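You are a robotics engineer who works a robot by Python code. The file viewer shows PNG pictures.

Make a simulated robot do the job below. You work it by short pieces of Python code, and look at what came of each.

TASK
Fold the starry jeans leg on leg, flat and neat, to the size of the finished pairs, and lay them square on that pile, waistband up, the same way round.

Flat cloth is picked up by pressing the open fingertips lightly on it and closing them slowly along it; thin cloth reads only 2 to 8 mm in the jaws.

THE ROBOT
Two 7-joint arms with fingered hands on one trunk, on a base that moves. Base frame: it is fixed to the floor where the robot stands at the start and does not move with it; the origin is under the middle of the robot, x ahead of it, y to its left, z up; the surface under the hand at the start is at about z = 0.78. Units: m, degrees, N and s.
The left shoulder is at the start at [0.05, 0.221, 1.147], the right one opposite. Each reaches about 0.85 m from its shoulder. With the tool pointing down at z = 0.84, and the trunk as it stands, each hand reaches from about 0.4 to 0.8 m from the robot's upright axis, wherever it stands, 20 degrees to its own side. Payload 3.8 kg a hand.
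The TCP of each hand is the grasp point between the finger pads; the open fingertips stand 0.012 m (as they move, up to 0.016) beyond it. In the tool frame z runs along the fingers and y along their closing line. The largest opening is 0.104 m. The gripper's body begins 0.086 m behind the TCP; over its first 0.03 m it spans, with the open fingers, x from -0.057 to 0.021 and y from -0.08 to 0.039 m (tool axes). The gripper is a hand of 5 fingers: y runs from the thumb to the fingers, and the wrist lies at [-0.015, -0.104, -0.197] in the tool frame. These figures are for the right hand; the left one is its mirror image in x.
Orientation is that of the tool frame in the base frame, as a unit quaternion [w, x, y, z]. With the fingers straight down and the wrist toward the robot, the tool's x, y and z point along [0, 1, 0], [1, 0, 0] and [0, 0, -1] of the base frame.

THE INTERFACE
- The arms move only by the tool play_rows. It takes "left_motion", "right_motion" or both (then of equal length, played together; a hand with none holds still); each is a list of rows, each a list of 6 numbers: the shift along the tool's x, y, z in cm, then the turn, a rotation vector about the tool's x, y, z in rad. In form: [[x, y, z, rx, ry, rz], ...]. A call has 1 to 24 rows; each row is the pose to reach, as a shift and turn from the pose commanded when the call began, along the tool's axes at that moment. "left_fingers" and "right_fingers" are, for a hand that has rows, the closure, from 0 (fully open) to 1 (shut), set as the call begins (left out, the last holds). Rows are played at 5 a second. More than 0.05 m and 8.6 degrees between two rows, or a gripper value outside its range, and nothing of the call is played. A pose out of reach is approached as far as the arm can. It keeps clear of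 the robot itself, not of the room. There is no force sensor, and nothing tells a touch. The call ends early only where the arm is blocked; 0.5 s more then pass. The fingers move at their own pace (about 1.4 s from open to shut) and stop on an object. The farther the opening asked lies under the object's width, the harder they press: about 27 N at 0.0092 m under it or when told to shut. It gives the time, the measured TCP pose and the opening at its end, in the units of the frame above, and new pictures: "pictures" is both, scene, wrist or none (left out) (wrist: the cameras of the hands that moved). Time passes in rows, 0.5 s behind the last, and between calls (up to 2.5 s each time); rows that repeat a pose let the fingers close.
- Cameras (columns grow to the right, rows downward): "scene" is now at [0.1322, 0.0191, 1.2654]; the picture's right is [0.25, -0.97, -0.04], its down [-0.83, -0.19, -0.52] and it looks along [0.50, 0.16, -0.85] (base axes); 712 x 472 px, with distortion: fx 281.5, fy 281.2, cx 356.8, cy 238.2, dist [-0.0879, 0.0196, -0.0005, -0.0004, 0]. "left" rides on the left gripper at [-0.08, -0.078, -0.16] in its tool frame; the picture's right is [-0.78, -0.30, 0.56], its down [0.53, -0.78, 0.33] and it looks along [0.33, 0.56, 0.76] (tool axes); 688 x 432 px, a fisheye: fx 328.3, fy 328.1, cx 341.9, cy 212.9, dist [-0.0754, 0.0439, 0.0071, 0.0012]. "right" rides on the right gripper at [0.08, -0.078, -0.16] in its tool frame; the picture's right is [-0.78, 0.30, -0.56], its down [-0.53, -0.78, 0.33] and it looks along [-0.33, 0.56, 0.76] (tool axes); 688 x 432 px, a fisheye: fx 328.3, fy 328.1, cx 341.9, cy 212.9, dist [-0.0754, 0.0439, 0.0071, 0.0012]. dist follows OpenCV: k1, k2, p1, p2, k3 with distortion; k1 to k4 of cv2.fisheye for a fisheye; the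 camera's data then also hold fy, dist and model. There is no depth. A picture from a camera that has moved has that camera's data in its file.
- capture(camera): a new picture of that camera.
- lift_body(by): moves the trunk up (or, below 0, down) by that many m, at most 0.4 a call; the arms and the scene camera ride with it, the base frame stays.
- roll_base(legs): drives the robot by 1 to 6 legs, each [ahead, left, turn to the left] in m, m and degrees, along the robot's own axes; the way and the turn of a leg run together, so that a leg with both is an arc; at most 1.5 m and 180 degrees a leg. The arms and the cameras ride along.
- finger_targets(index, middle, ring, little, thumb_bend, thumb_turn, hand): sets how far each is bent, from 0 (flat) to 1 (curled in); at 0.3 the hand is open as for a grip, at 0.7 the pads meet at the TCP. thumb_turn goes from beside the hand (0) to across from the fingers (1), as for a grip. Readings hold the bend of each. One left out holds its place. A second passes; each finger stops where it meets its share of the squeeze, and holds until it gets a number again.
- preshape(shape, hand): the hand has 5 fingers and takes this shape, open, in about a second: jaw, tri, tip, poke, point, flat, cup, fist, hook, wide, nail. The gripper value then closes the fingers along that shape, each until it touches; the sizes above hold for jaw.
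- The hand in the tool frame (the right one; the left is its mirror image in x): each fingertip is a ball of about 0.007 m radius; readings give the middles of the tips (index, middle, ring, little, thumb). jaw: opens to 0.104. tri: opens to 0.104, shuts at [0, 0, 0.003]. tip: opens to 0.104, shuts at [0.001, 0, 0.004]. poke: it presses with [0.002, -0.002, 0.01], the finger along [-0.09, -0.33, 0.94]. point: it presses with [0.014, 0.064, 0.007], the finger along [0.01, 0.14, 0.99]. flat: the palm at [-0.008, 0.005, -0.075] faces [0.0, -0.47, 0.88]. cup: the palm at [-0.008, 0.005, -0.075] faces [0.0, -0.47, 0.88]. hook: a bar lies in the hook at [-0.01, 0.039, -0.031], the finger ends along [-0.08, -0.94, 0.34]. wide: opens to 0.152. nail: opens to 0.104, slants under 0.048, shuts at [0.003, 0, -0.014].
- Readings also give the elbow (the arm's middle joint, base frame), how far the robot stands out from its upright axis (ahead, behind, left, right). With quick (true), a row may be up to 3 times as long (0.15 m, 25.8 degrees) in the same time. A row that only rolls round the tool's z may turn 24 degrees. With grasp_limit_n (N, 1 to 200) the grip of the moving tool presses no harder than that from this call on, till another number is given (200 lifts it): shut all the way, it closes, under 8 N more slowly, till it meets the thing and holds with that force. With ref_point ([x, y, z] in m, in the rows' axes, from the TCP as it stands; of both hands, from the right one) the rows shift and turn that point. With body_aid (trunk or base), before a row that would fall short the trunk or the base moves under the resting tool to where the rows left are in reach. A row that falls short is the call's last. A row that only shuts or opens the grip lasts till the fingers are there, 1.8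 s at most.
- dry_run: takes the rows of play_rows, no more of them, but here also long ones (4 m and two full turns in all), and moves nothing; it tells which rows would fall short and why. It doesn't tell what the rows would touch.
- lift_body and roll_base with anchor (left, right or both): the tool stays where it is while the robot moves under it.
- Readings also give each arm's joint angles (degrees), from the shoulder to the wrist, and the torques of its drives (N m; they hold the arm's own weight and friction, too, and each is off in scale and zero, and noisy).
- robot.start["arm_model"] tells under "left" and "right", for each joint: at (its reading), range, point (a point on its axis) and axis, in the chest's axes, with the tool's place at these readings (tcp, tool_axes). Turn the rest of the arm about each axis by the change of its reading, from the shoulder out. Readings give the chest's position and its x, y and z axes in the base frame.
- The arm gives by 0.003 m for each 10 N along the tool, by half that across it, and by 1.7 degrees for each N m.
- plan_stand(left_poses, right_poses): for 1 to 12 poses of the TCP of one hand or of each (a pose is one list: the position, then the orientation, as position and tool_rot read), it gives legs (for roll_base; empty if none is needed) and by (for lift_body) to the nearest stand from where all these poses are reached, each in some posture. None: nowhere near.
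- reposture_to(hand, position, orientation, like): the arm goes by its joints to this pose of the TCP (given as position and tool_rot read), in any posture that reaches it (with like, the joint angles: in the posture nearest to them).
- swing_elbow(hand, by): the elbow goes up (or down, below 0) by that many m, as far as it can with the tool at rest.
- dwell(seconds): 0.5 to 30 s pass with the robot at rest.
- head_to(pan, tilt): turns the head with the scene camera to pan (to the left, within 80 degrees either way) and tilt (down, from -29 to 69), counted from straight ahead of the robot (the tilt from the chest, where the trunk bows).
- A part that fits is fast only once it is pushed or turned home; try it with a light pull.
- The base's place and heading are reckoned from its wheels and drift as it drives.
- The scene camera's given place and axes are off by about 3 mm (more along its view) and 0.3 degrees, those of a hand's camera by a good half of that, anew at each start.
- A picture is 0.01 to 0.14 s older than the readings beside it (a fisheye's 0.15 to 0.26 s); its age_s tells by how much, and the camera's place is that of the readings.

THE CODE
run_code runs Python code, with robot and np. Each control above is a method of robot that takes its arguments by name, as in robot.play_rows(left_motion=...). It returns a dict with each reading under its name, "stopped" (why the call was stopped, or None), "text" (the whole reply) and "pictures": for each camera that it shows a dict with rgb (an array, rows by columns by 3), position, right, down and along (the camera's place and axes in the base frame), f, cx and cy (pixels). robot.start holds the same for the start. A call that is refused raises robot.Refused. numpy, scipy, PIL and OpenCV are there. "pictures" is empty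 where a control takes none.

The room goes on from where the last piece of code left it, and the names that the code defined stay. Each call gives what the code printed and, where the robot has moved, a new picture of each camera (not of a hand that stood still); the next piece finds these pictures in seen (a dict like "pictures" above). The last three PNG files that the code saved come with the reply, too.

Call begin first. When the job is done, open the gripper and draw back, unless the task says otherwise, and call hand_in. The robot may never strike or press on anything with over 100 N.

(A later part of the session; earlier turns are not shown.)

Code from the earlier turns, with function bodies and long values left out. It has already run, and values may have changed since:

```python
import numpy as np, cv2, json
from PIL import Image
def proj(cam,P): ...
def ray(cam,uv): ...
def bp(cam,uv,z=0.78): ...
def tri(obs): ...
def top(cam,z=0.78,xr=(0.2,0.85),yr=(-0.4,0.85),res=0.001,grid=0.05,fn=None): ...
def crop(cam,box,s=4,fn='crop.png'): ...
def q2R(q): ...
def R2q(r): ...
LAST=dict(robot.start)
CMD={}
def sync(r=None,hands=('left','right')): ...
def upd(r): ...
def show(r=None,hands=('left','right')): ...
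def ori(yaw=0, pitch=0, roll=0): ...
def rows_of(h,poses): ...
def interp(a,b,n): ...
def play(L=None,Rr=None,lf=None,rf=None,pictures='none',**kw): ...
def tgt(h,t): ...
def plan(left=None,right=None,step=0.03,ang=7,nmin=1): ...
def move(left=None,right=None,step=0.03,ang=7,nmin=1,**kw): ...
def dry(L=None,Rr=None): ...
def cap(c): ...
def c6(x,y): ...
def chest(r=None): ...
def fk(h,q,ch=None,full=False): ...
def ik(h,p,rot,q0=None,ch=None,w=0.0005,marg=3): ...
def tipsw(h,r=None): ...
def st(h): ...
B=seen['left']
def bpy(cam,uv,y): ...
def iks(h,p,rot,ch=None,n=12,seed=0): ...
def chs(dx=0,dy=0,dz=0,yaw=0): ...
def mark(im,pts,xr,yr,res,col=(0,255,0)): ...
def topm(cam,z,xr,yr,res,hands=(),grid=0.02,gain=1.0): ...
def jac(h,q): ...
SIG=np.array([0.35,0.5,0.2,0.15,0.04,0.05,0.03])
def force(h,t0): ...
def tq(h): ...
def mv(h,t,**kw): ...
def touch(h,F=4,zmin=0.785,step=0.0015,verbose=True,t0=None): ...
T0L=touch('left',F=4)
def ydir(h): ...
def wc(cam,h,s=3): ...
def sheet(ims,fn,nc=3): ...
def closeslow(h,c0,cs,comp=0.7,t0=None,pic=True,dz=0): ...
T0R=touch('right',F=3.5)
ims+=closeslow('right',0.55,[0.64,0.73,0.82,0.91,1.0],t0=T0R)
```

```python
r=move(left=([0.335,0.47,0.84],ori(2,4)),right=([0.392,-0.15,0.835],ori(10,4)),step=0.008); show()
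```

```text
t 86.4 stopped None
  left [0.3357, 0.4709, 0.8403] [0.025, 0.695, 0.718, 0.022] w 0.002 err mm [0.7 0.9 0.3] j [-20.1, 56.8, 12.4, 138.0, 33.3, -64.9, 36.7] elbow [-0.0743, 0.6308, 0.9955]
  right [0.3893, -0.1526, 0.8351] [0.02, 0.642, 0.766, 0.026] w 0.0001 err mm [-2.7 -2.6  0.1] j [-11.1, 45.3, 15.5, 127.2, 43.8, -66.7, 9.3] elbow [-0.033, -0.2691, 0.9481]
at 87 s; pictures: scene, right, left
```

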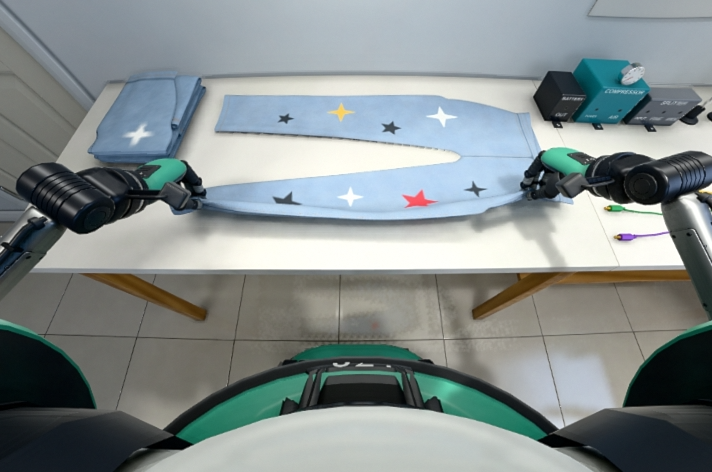

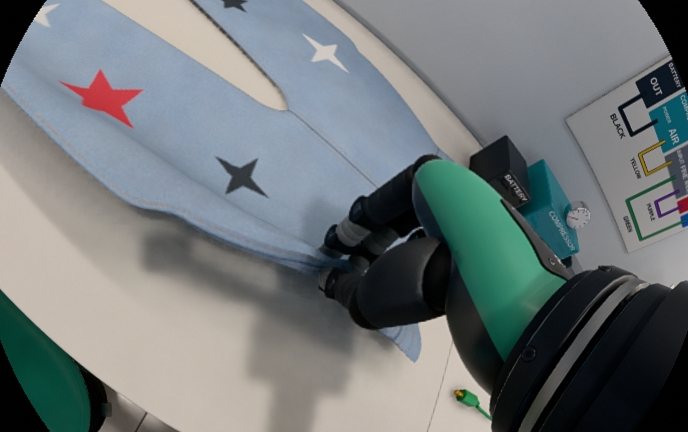

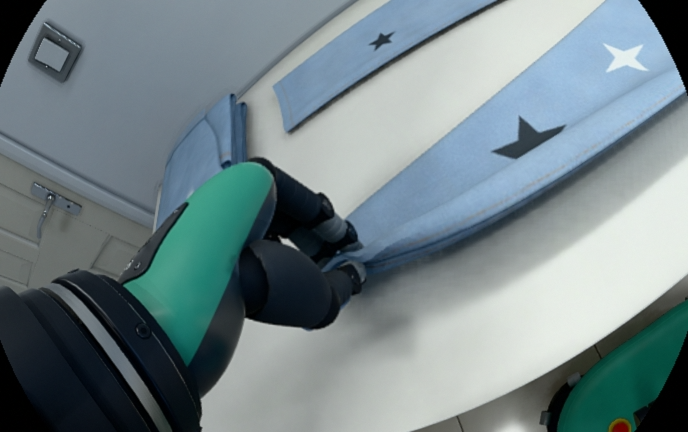

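```python
U=np.array([np.cos(np.radians(2.2)),np.sin(np.radians(2.2)),0]);V=np.array([-U[1],U[0],0]);O=np.array([0.527,-0.05,0.0])
def uv(p): d=np.array(p)-O; return d@U,d@V
def fu(u,v,z): return O+U*u+V*v+np.array([0,0,z])
uL,vL=uv([0.3243,0.47,0]);uR,vR=uv([0.3834,-0.15,0]);print(uL,vL,uR,vR)
L=[];Rr=[]
for th in np.arange(20,76,5):
    t=np.radians(th)
    L.append((fu(-0.175*np.cos(t),vL,0.79+0.165*np.sin(t)),ori(2,4)))
    Rr.append((fu(-0.143*np.cos(t),vR,0.79+0.14*np.sin(t)),ori(10-8*(th-20)/70,4)))
print(dry(L,Rr))
r=play(L,Rr); show()
```

```text
-0.18258893243092258 0.5273979254355633 -0.14733293570531722 -0.09441380225609425
every row is in reach
left fingertips at the last pose, as now bent (base frame): [[0.475, 0.47, 0.945], [0.468, 0.487, 0.947], [0.464, 0.502, 0.95], [0.464, 0.518, 0.962], [0.463, 0.473, 0.95]]
right fingertips at the last pose, as now bent (base frame): [[0.5, -0.139, 0.92], [0.5, -0.159, 0.921], [0.495, -0.174, 0.925], [0.496, -0.189, 0.937], [0.488, -0.148, 0.923]]
t 89.6 stopped None
  left [0.4617, 0.4762, 0.9484] [0.024, 0.694, 0.719, 0.021] w 0.002 err mm [ 0.2  0.9 -1. ] j [35.8, 56.4, -16.7, 116.9, 46.5, -80.8, 31.6] elbow [0.0786, 0.6264, 1.0094]
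  right [0.4928, -0.1469, 0.9233] [0.023, 0.682, 0.731, 0.023] w 0.0001 err mm [-0.8 -1.1 -1.9] j [27.2, 48.7, -4.9, 112.3, 43.3, -80.2, 18.3] elbow [0.098, -0.2713, 0.9694]
at 90 s; pictures: scene, right, left
```

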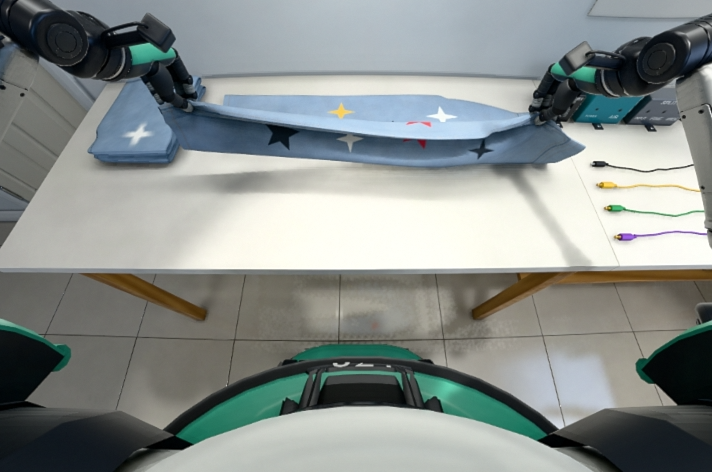

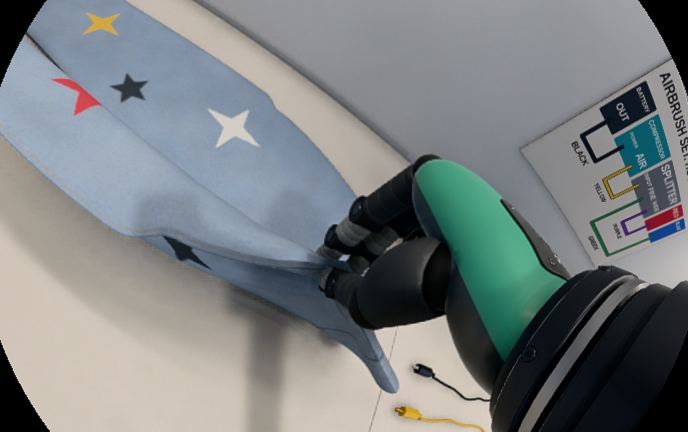

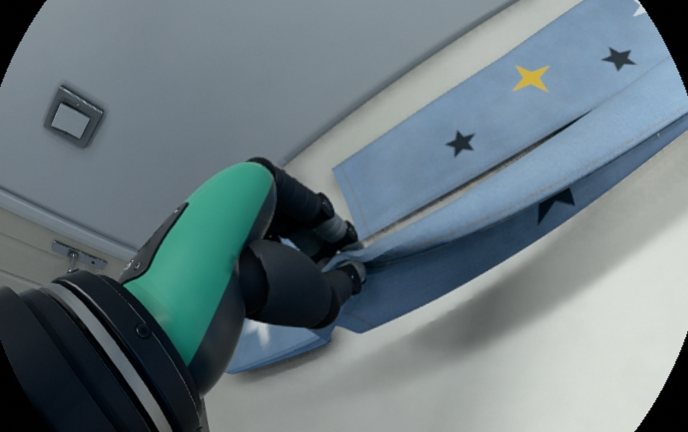

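```python
for w in (0.08,0.1,0.12,0.14): print(w,np.round(bpy(B,[(519,100)],0.145-w),3),np.round(bpy(B,[(566,138)],0.145+w),3))
r=move(left=fu(0.0,vL,0.955),right=(fu(-0.005,vR,0.93),ori(2,4)),step=0.012)
r=upd(robot.lift_body(by=-0.08,anchor='both')); show(); print(r['chest position'],r['chest axes'])
r=upd(robot.roll_base(legs=[[0.13,0,0]],anchor='both')); show(); print(r['robot x, y, heading'])
```

```text
0.08 [[0.149 0.065 0.749]] [[0.132 0.225 0.716]]
0.1 [[0.144 0.045 0.738]] [[0.14  0.245 0.733]]
0.12 [[0.138 0.025 0.727]] [[0.148 0.265 0.749]]
0.14 [[0.133 0.005 0.716]] [[0.156 0.285 0.765]]
t 95.0 stopped None
  left [0.5057, 0.4784, 0.9553] [0.024, 0.694, 0.719, 0.022] w 0.002 err mm [-1.1  1.4  0.3] j [59.6, 51.2, -17.8, 111.4, 50.2, -94.2, 27.7] elbow [0.158, 0.6126, 0.9447]
  right [0.5242, -0.1448, 0.9291] [0.027, 0.693, 0.72, 0.022] w 0.0001 err mm [-1.4 -0.3 -0.9] j [48.9, 48.1, -6.6, 111.9, 45.9, -93.8, 20.1] elbow [0.1726, -0.2645, 0.9106]
[-0.0178, 0.1633, 1.0674] [[0.968, 0.0369, -0.2484], [-0.0381, 0.9993, 0.0], [0.2482, 0.0095, 0.9687]]
t 98.4 stopped None
  left [0.5063, 0.4757, 0.9541] [0.024, 0.694, 0.719, 0.022] w 0.002 err mm [-0.5 -1.3 -0.9] j [30.5, 60.8, 13.0, 138.1, 61.8, -99.8, 35.8] elbow [0.1986, 0.6541, 0.9295]
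  right [0.5233, -0.145, 0.9293] [0.027, 0.693, 0.72, 0.022] w 0.0001 err mm [-2.3 -0.5 -0.7] j [21.2, 49.2, 23.3, 138.2, 54.4, -102.9, 23.2] elbow [0.2176, -0.279, 0.8756]
[0.0671, 0.1656, 2.1]
at 99 s; pictures: scene, right, left
```

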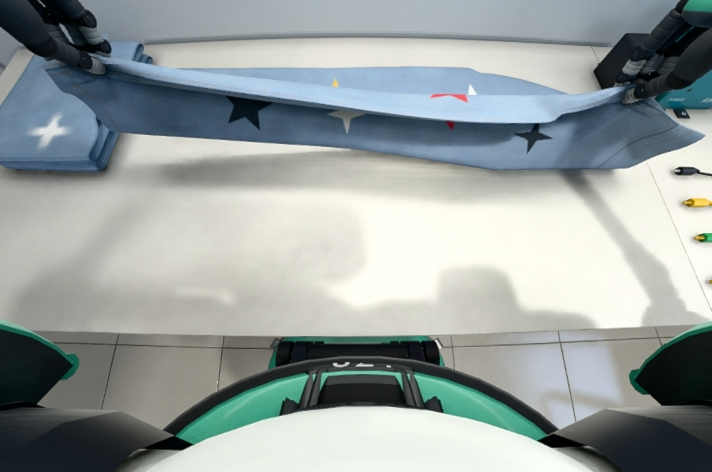

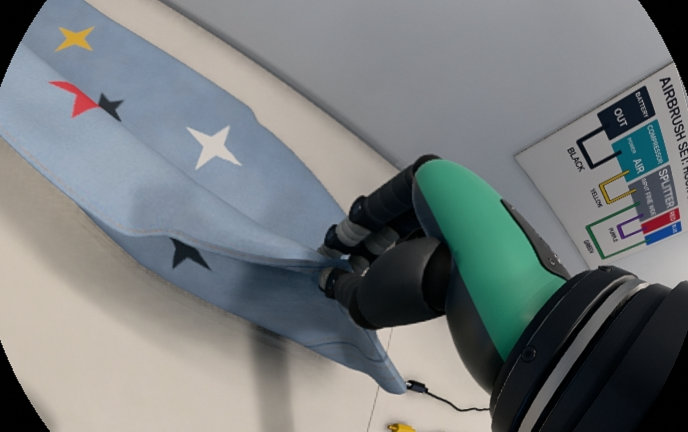

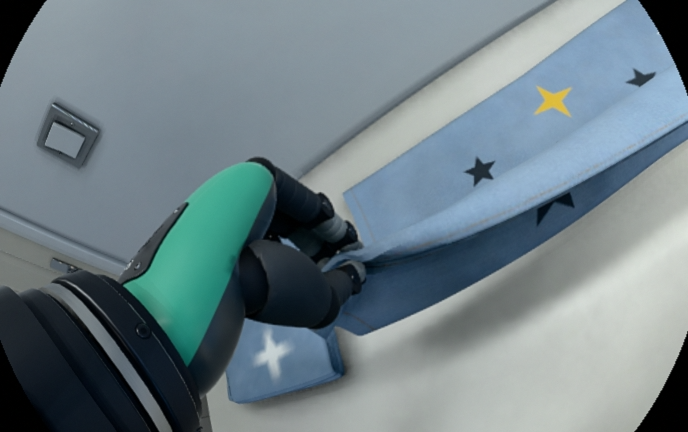

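```python
L=[];Rr=[]
for s in np.linspace(0,1,11)[1:]:
    t=np.radians(90+35*s)
    L.append((fu(0.10*s,vL,0.955-0.05*s*s),ori(2,4-19*s)))
    Rr.append((fu(-0.143*np.cos(t)-0.003,vR,0.79+0.14*np.sin(t)),ori(2,4-19*s)))
t=dry(L,Rr);print(t)
r=play(L,Rr); show()
```

```text
every row is in reach
left fingertips at the last pose, as now bent (base frame): [[0.617, 0.474, 0.896], [0.611, 0.49, 0.9], [0.607, 0.506, 0.903], [0.612, 0.523, 0.914], [0.607, 0.477, 0.904]]
right fingertips at the last pose, as now bent (base frame): [[0.614, -0.134, 0.897], [0.614, -0.154, 0.899], [0.609, -0.17, 0.905], [0.614, -0.184, 0.916], [0.604, -0.143, 0.904]]
t 102.3 stopped None
  left [0.6038, 0.4805, 0.9037] [-0.09, 0.691, 0.711, -0.098] w 0.0019 err mm [-2.9 -0.3 -1.3] j [65.7, 51.8, -27.8, 103.6, 59.6, -103.5, 28.4] elbow [0.302, 0.6158, 0.9516]
  right [0.6083, -0.1412, 0.9034] [-0.087, 0.687, 0.715, -0.098] w 0.0001 err mm [-1.3  0.1 -1.3] j [57.8, 55.1, -18.5, 106.8, 59.6, -104.6, 24.6] elbow [0.3067, -0.2787, 0.9464]
at 102 s; pictures: scene, right, left
```

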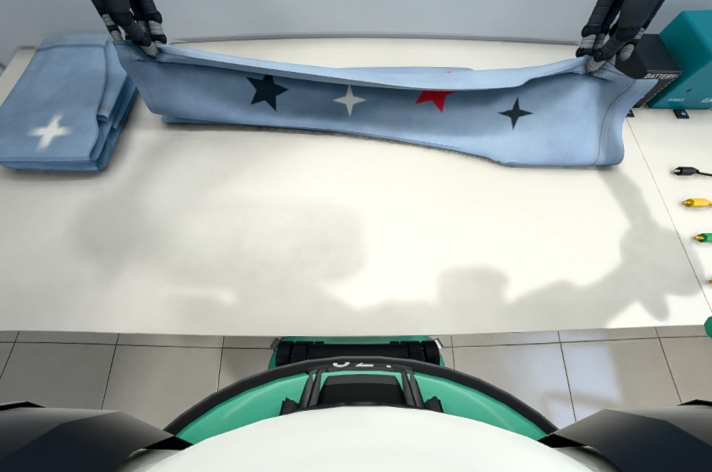

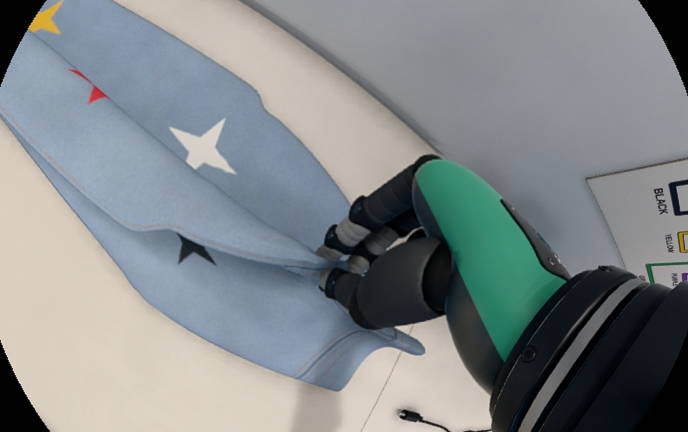

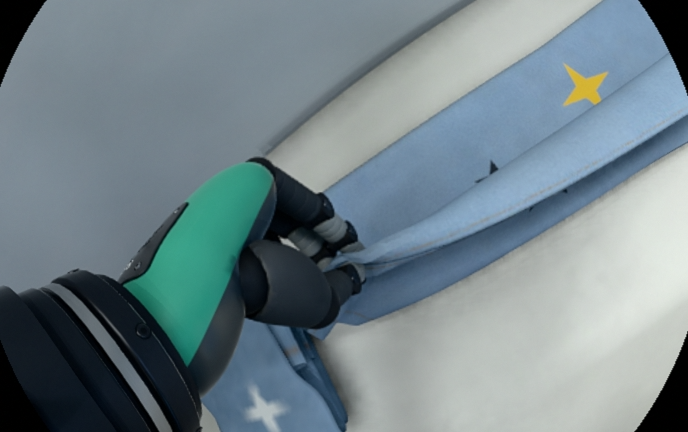

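```python
L=[];Rr=[]
for s in np.linspace(0,1,9)[1:]:
    t=np.radians(125+28*s)
    L.append((fu(0.10+0.06*s,vL,0.905-0.02*s-0.03*s*s),ori(2,-15-7*s)))
    Rr.append((fu(-0.143*np.cos(t)-0.003,vR,0.79+0.14*np.sin(t)),ori(2,-15-7*s)))
t=dry(L,Rr);print(t)
if 'every row' in t:
    r=play(L,Rr); show()
    c=cap('scene'); crop(c,(80,20,680,190),2,'c.png')
```

```text
every row is in reach
left fingertips at the last pose, as now bent (base frame): [[0.676, 0.476, 0.845], [0.67, 0.492, 0.849], [0.667, 0.508, 0.853], [0.673, 0.525, 0.863], [0.666, 0.479, 0.854]]
right fingertips at the last pose, as now bent (base frame): [[0.658, -0.133, 0.846], [0.659, -0.153, 0.847], [0.655, -0.168, 0.853], [0.661, -0.183, 0.864], [0.649, -0.141, 0.854]]
t 105.0 stopped None
  left [0.6651, 0.4827, 0.8548] [-0.132, 0.682, 0.706, -0.141] w 0.0019 err mm [-1.5 -0.5 -0.2] j [73.2, 40.6, -35.9, 80.6, 53.6, -100.9, 19.8] elbow [0.3468, 0.58, 0.9533]
  right [0.6543, -0.141, 0.854] [-0.13, 0.681, 0.706, -0.141] w 0.0001 err mm [-0.6 -1.4  0.4] j [64.9, 46.2, -27.7, 89.3, 53.8, -103.5, 18.4] elbow [0.3448, -0.2478, 0.9389]
at 105 s; pictures: scene, right, left, c.png
```

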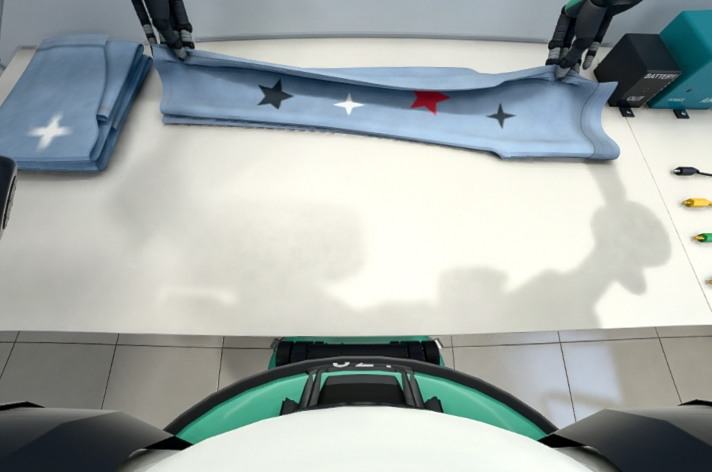

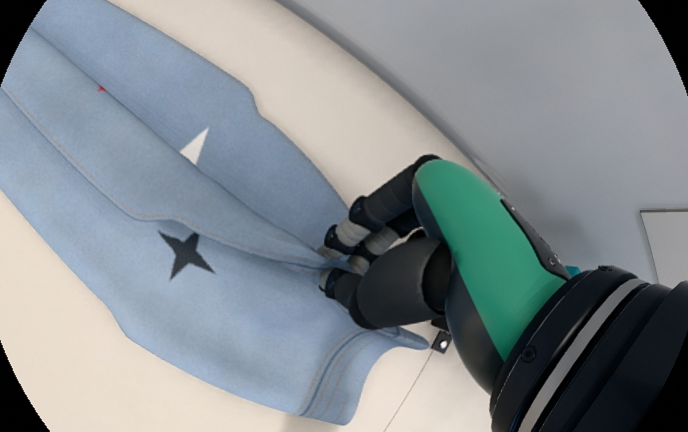

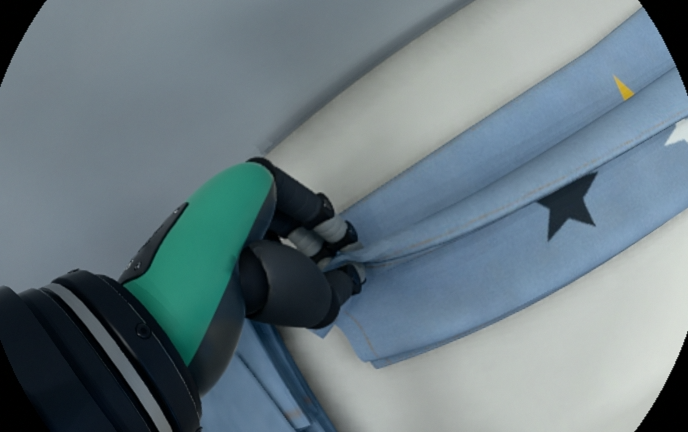

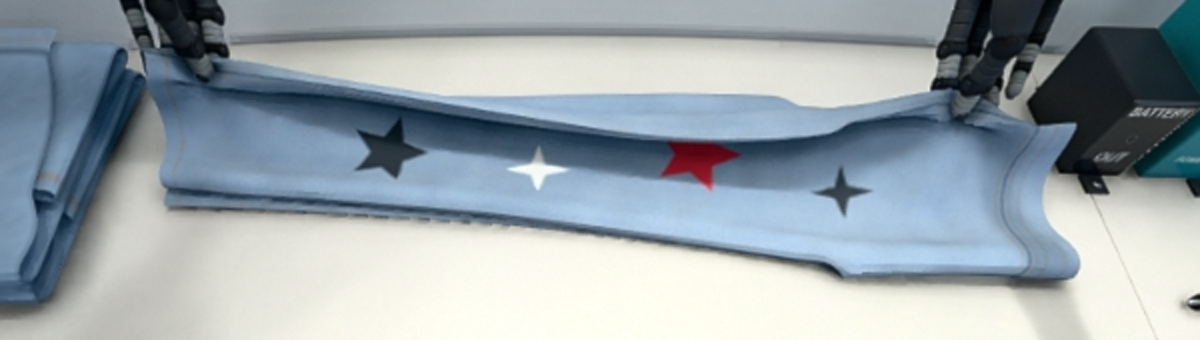

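```python
L=[];Rr=[]
for s in np.linspace(0,1,7)[1:]:
    L.append((fu(0.16+0.028*s,vL+0.003*s,0.855-0.035*s),ori(2,-22-8*s)))
    Rr.append((fu(0.1245+0.022*s,vR-0.002*s,0.8536-0.032*s),ori(2,-22-8*s)))
t=dry(L,Rr);print(t)
if 'every row' in t:
    r=play(L,Rr); show()
    c=cap('scene'); crop(c,(80,20,680,190),2,'c.png')
```

```text
every row is in reach
left fingertips at the last pose, as now bent (base frame): [[0.702, 0.479, 0.808], [0.697, 0.496, 0.813], [0.695, 0.512, 0.817], [0.702, 0.529, 0.827], [0.694, 0.483, 0.818]]
right fingertips at the last pose, as now bent (base frame): [[0.68, -0.134, 0.813], [0.68, -0.154, 0.814], [0.677, -0.169, 0.821], [0.685, -0.184, 0.831], [0.671, -0.143, 0.822]]
t 107.0 stopped None
  left [0.6925, 0.4864, 0.8198] [-0.179, 0.672, 0.694, -0.188] w 0.0019 err mm [-2.  -0.8 -0.2] j [79.8, 31.7, -40.6, 59.4, 51.1, -99.9, 12.1] elbow [0.3811, 0.535, 0.9637]
  right [0.6755, -0.1421, 0.8212] [-0.174, 0.671, 0.696, -0.188] w 0.0001 err mm [-1.6 -1.4 -0.4] j [70.7, 39.6, -32.9, 73.6, 51.2, -104.1, 12.9] elbow [0.3724, -0.2172, 0.9432]
at 107 s; pictures: scene, right, left, c.png
```

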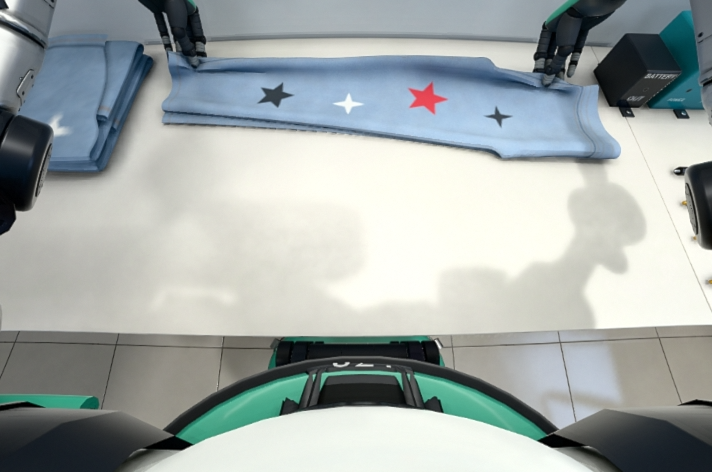

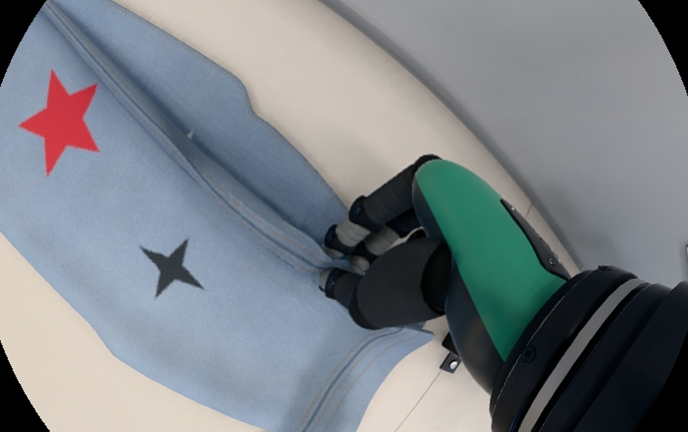

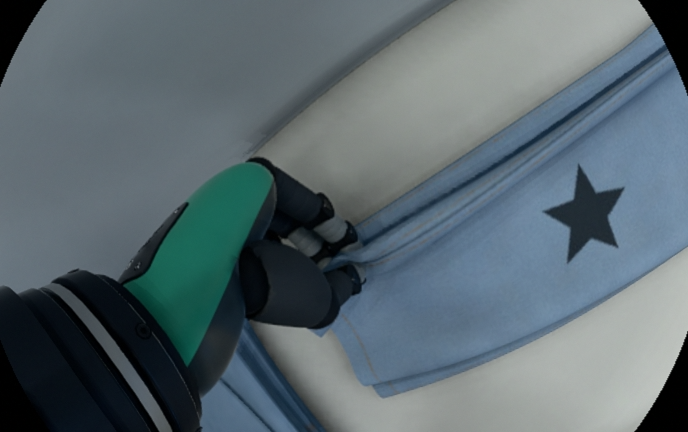

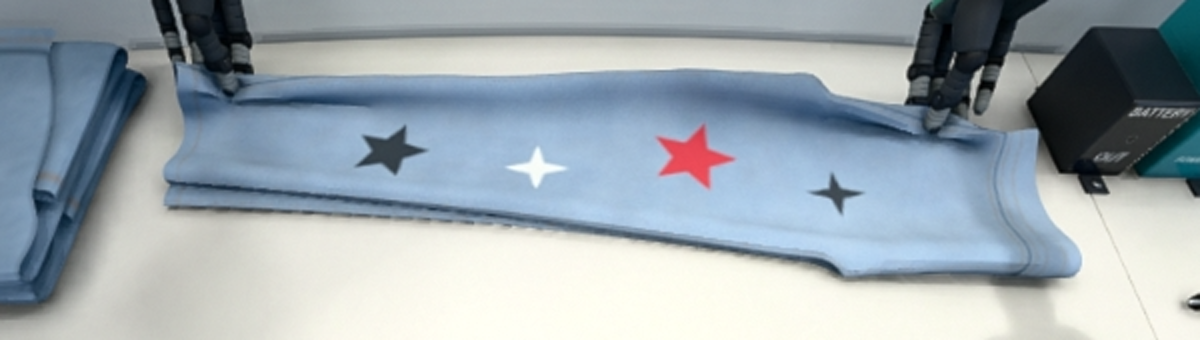

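```python
r=move(left=CMD['left'][0]+[-0.005,0,0.0],right=CMD['right'][0]+[0,0,0.001],nmin=1)
r=move(left=CMD['left'][0]+[0.003,0,0.003],right=CMD['right'][0]+[0.003,0,0.003],lf=0.72,rf=0.72,nmin=4); show()
c=cap('scene'); a=crop(c,(80,20,680,190),2,'c.png')
r=move(left=(CMD['left'][0]+[0.012,0,0.035],ori(2,-15)),right=(CMD['right'][0]+[0.012,0,0.035],ori(2,-15)),step=0.007)
r=move(left=([0.64,0.5,0.95],ori(2,0)),right=([0.62,-0.17,0.95],ori(2,0)),step=0.02); show()
c=cap('scene'); b=crop(c,(80,20,680,190),2,'c.png'); sheet([a,b],'c.png',1)
top(c,z=0.795,xr=(0.4,0.85),yr=(-0.35,0.65),res=0.0008,fn='t_scene.png');
```

```text
t 109.9 stopped None
  left [0.6906, 0.4864, 0.8211] [-0.179, 0.671, 0.694, -0.188] w 0.0299 err mm [-1.9 -0.8 -1.9] j [79.8, 32.0, -40.4, 60.0, 51.1, -100.3, 12.3] elbow [0.3803, 0.5391, 0.9658]
  right [0.6784, -0.1426, 0.8254] [-0.177, 0.67, 0.695, -0.19] w 0.0301 err mm [-1.7 -1.9 -0.2] j [72.2, 38.7, -33.4, 71.5, 50.8, -104.5, 12.2] elbow [0.3819, -0.2153, 0.9476]
t 114.0 stopped None
  left [0.6383, 0.4989, 0.9504] [0.0, 0.695, 0.719, -0.004] w 0.0299 err mm [-1.7 -1.1  0.4] j [65.6, 55.4, -24.1, 106.2, 56.4, -93.1, 26.9] elbow [0.2884, 0.6284, 0.9641]
  right [0.6173, -0.1713, 0.9496] [0.002, 0.693, 0.72, -0.005] w 0.0304 err mm [-2.7 -1.3 -0.4] j [49.3, 63.9, -7.1, 113.4, 62.2, -92.3, 23.8] elbow [0.2703, -0.3086, 0.9635]
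at 114 s; pictures: scene, right, left, c.png, t_scene.png
```

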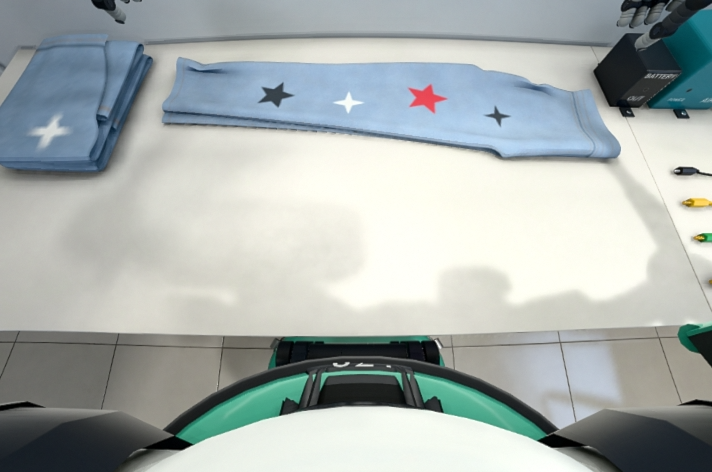

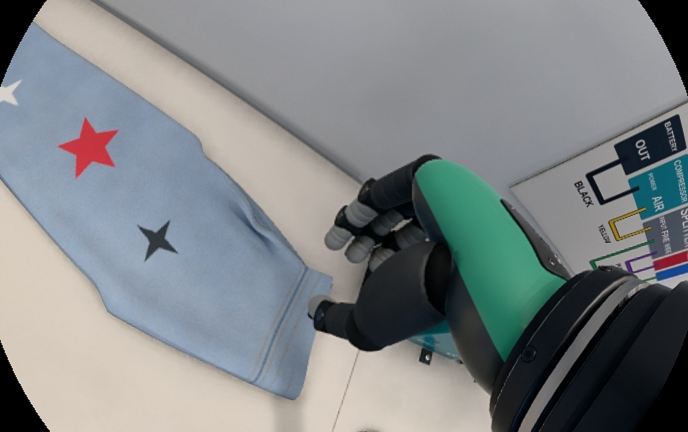

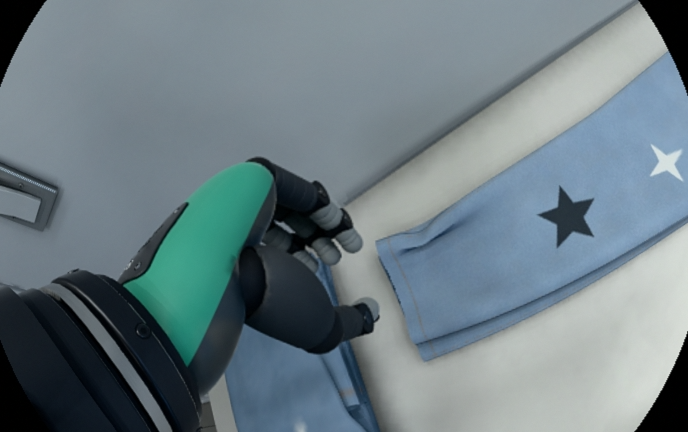

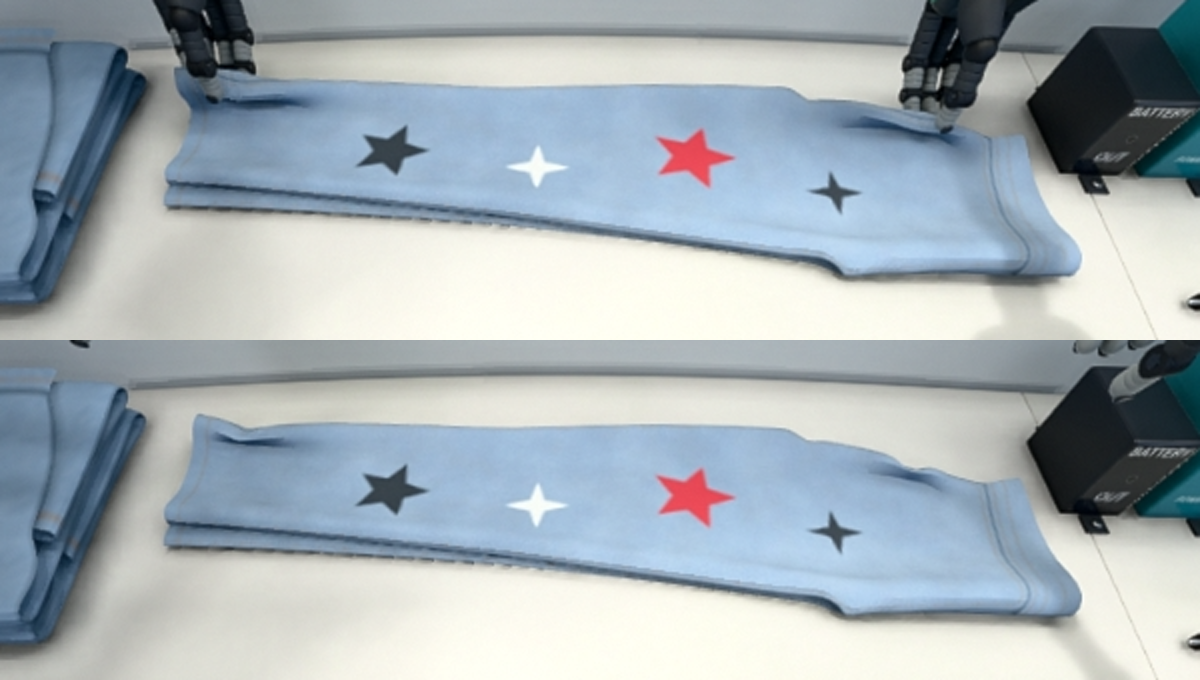

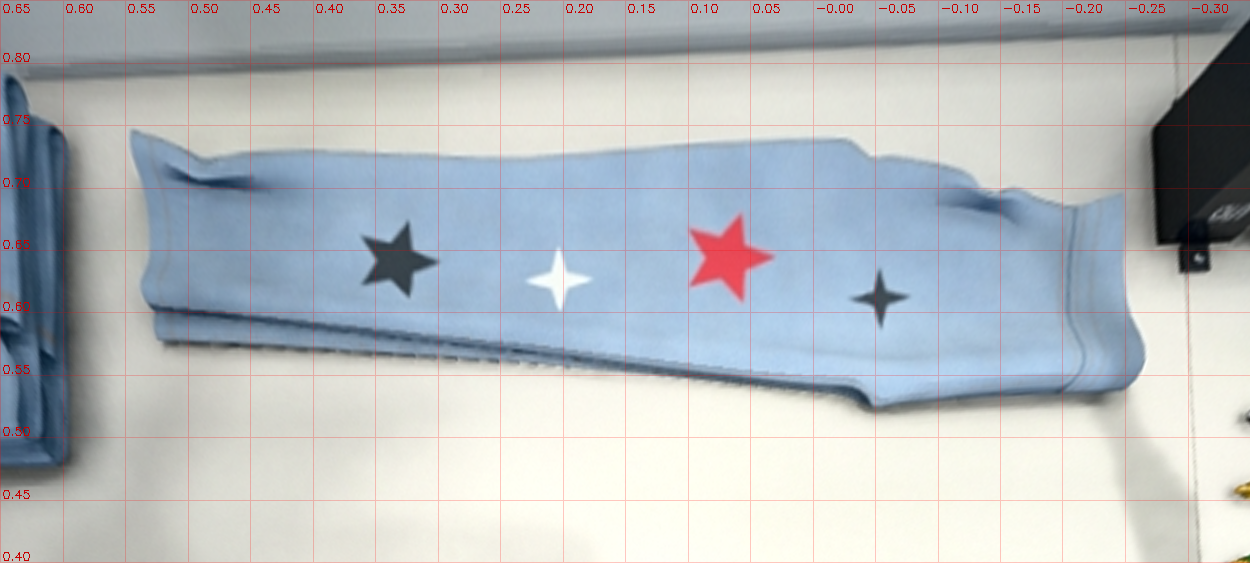

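```python
r=move(left=([0.66,0.56,0.88],ori(-20,0)),right=([0.64,-0.20,0.89],ori(5,0)),step=0.02); show()
upd(robot.dwell(seconds=1))
Lc=cap('left');Rc=cap('right')
a=topm(Lc,0.797,(0.54,0.78),(0.34,0.58),0.0004,gain=1.4);b=topm(Rc,0.797,(0.52,0.76),(-0.28,-0.04),0.0004,gain=1.2)
n=min(len(a),len(b));Image.fromarray(np.hstack([a[:n],b[:n]])).save('t_h.png')
```

```text
t 116.3 stopped None
  left [0.659, 0.5604, 0.8772] [0.0, 0.819, 0.574, -0.002] w 0.0299 err mm [-1.   0.4 -2.8] j [56.3, 57.9, -19.9, 90.9, 70.8, -78.4, -9.1] elbow [0.2635, 0.6376, 0.951]
  right [0.6373, -0.2019, 0.8899] [0.001, 0.674, 0.738, -0.003] w 0.0304 err mm [-2.7 -1.9 -0.1] j [38.5, 64.0, -4.0, 107.8, 61.6, -81.3, 15.0] elbow [0.2489, -0.3131, 0.9476]
at 117 s; pictures: scene, right, left, t_h.png
```

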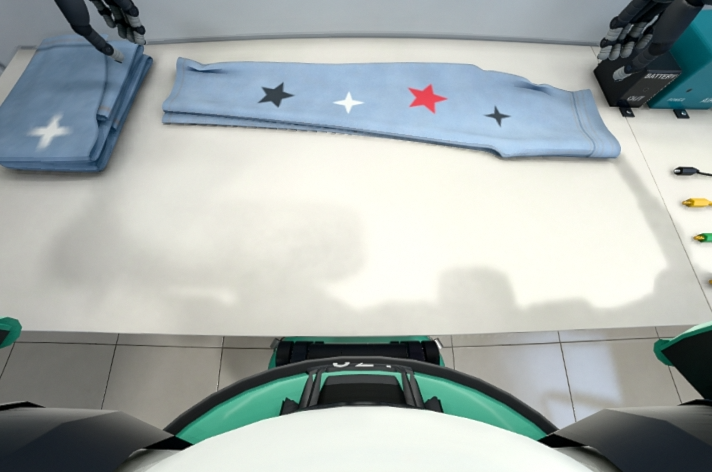

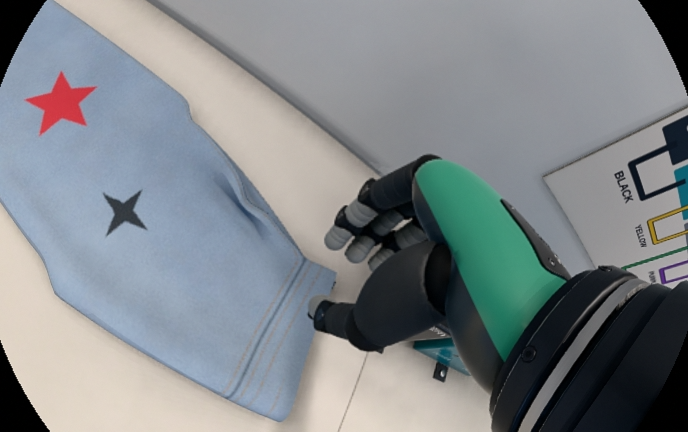

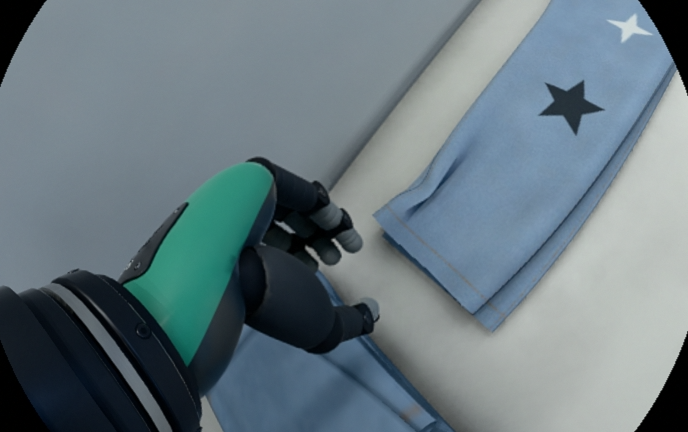

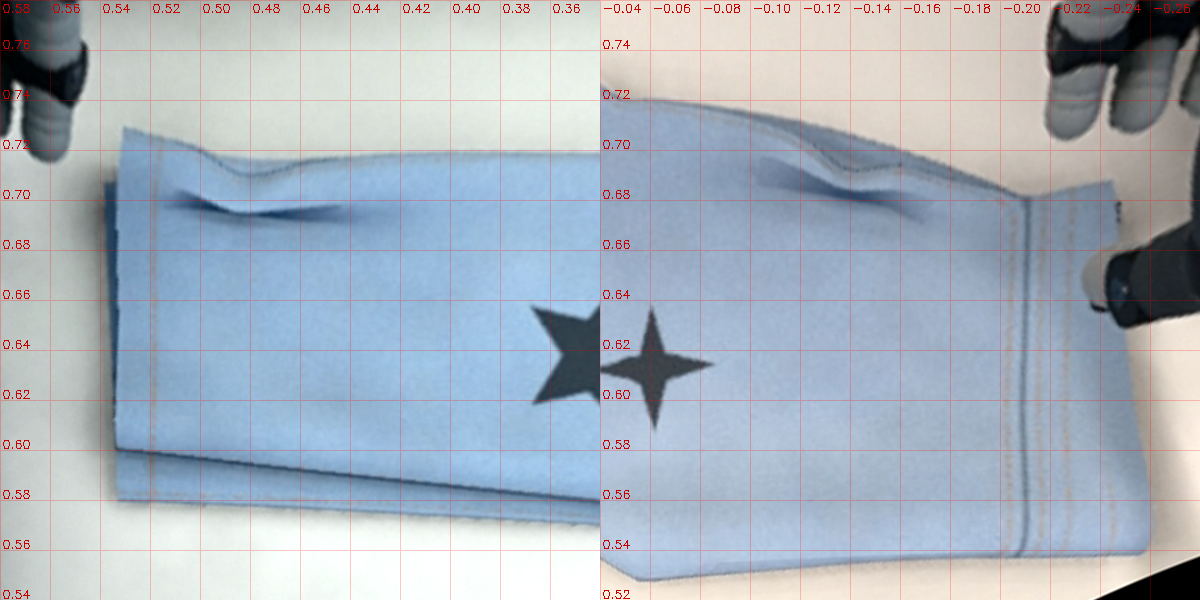

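```python
r=move(left=([0.64,0.475,0.83],ori(2,0)),right=([0.6,-0.2,0.92],ori(2,0)),lf=0.6,step=0.02)
r=move(left=[0.64,0.475,0.812],step=0.01); 
t0=touch('left',F=2.2,zmin=0.799)
Lc=cap('left'); a=topm(Lc,0.797,(0.54,0.78),(0.32,0.56),0.0004,['left'],gain=1.4); Image.fromarray(a).save('t_h.png')
```

```text
left cmd z 0.8105 z 0.81 tipz [0.8053 0.8063 0.8083 0.8221 0.8068] F [ 0.1  0.2 -0.9]
left cmd z 0.8090 z 0.8081 tipz [0.8034 0.8044 0.8064 0.8202 0.8049] F [-0.2  0.3 -0.5]
left cmd z 0.8075 z 0.807 tipz [0.8023 0.8033 0.8053 0.8191 0.8038] F [-0.3  0.4 -0.2]
left cmd z 0.8060 z 0.8048 tipz [0.8    0.8011 0.803  0.8168 0.8017] F [ 0.1  0.4 -0.7]
left cmd z 0.8045 z 0.8039 tipz [0.7992 0.8002 0.8021 0.8159 0.8007] F [ 0.8 -0.3 -0.6]
left cmd z 0.8030 z 0.802 tipz [0.7974 0.7984 0.8003 0.8141 0.7988] F [-0.   0.3 -0.4]
left cmd z 0.8015 z 0.8018 tipz [0.7971 0.7982 0.8001 0.814  0.7986] F [-0.5  0.3  0.2]
left cmd z 0.8000 z 0.7994 tipz [0.7951 0.7958 0.7977 0.8116 0.7962] F [ 1.4  0.1 -1.1]
at 124 s; pictures: scene, right, left, t_h.png
```

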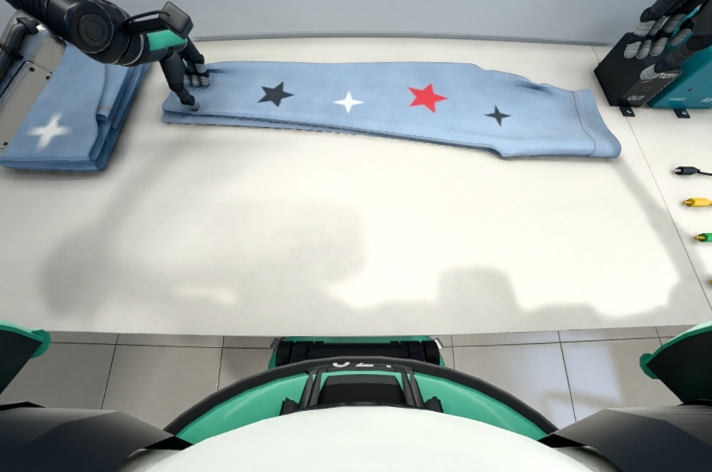

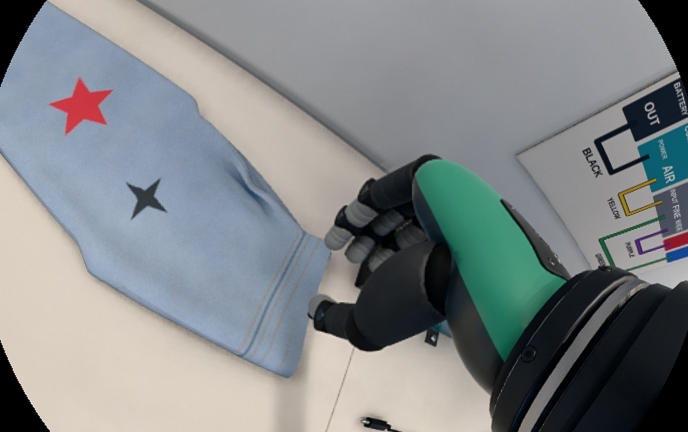

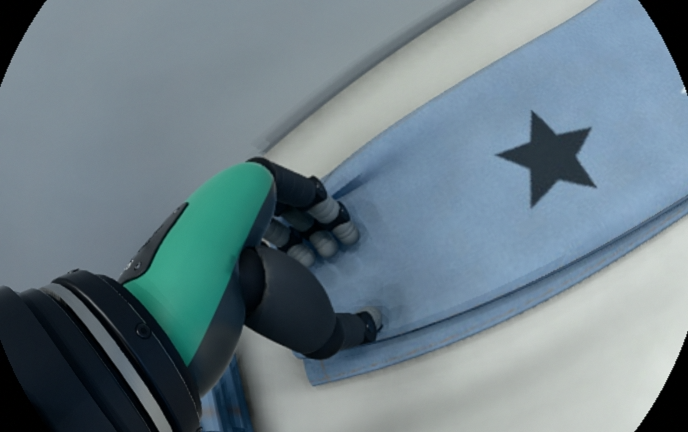

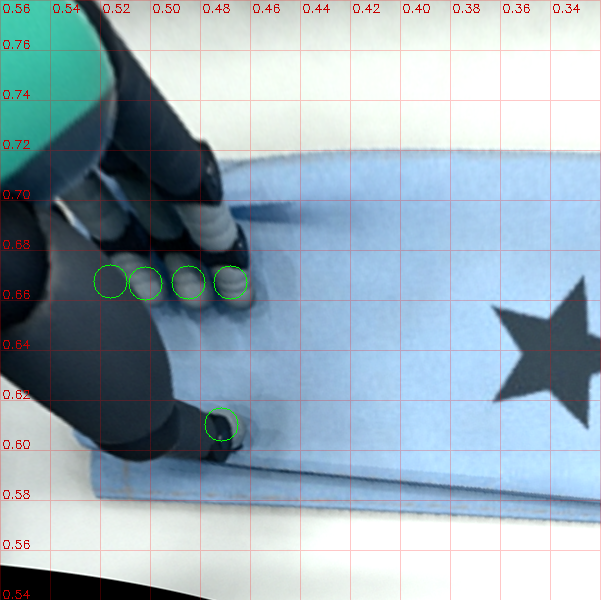

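```python
ims=[]
for k in range(2):
    r=move(left=CMD['left'][0]+[-0.006,0,0],step=0.002); print(r['left_position'],np.round(force('left',t0),1))
    Lc=cap('left'); ims.append(topm(Lc,0.79,(0.54,0.78),(0.32,0.56),0.0004,['left'],gain=1.4))
sheet(ims,'t_h.png',2)
```

```text
[0.6323, 0.4721, 0.7987] [ 2.  -0.2 -0.1]
[0.6263, 0.4727, 0.7999] [ 1.8 -0.2 -0.1]
at 127 s; pictures: scene, left, t_h.png
```

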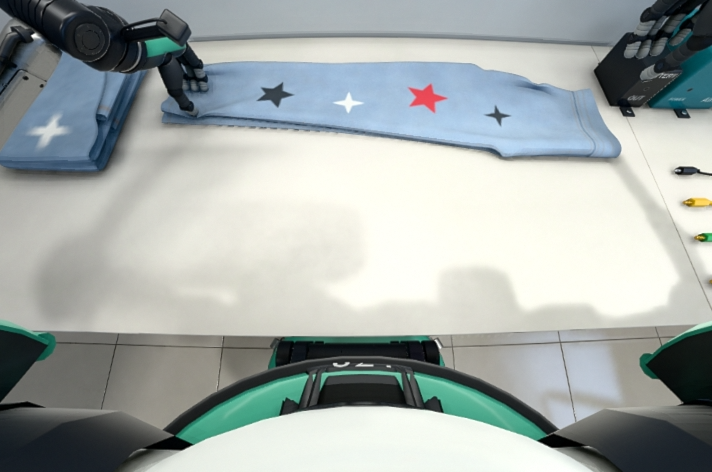

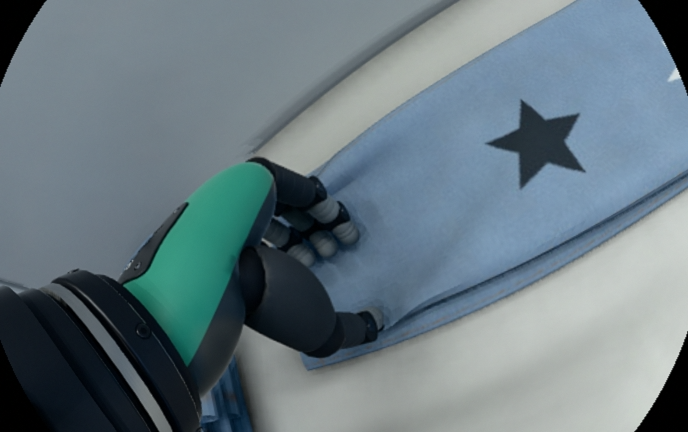

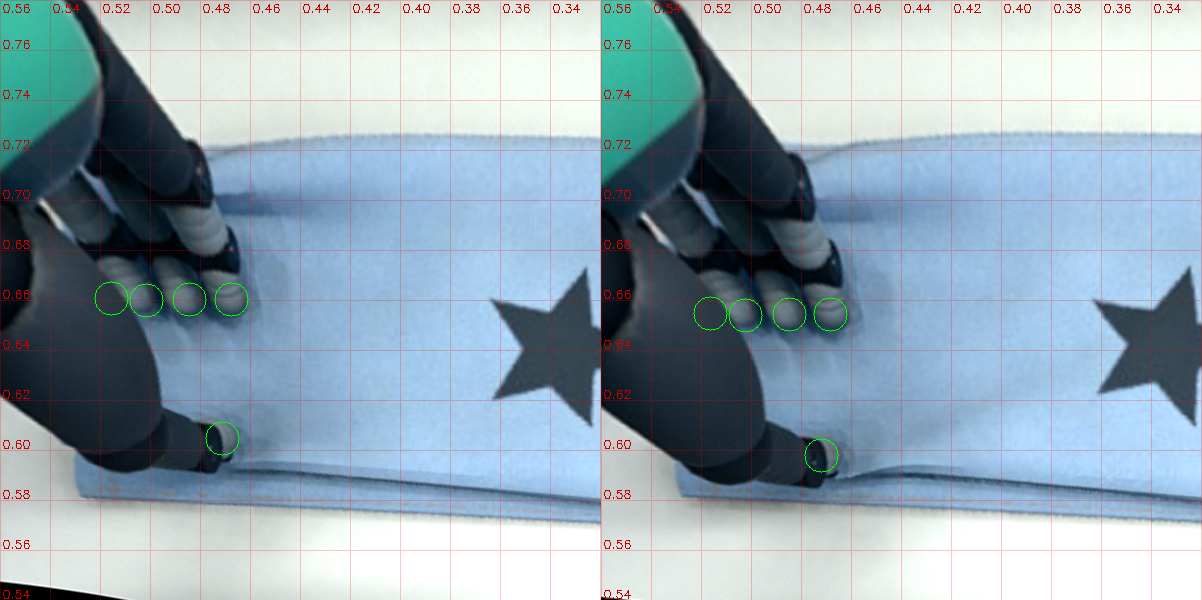

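```python
r=move(left=CMD['left'][0]+[-0.004,0,0],step=0.002)
r=move(left=CMD['left'][0]+[0,0,0.03],step=0.006)
r=move(left=([0.66,0.55,0.88],ori(-20,0)),step=0.02); upd(robot.dwell(seconds=0.5))
Lc=cap('left'); a=topm(Lc,0.79,(0.54,0.78),(0.2,0.58),0.0004,gain=1.4); Image.fromarray(a).save('t_h.png')
```

```text
at 131 s; pictures: scene, left, t_h.png
```

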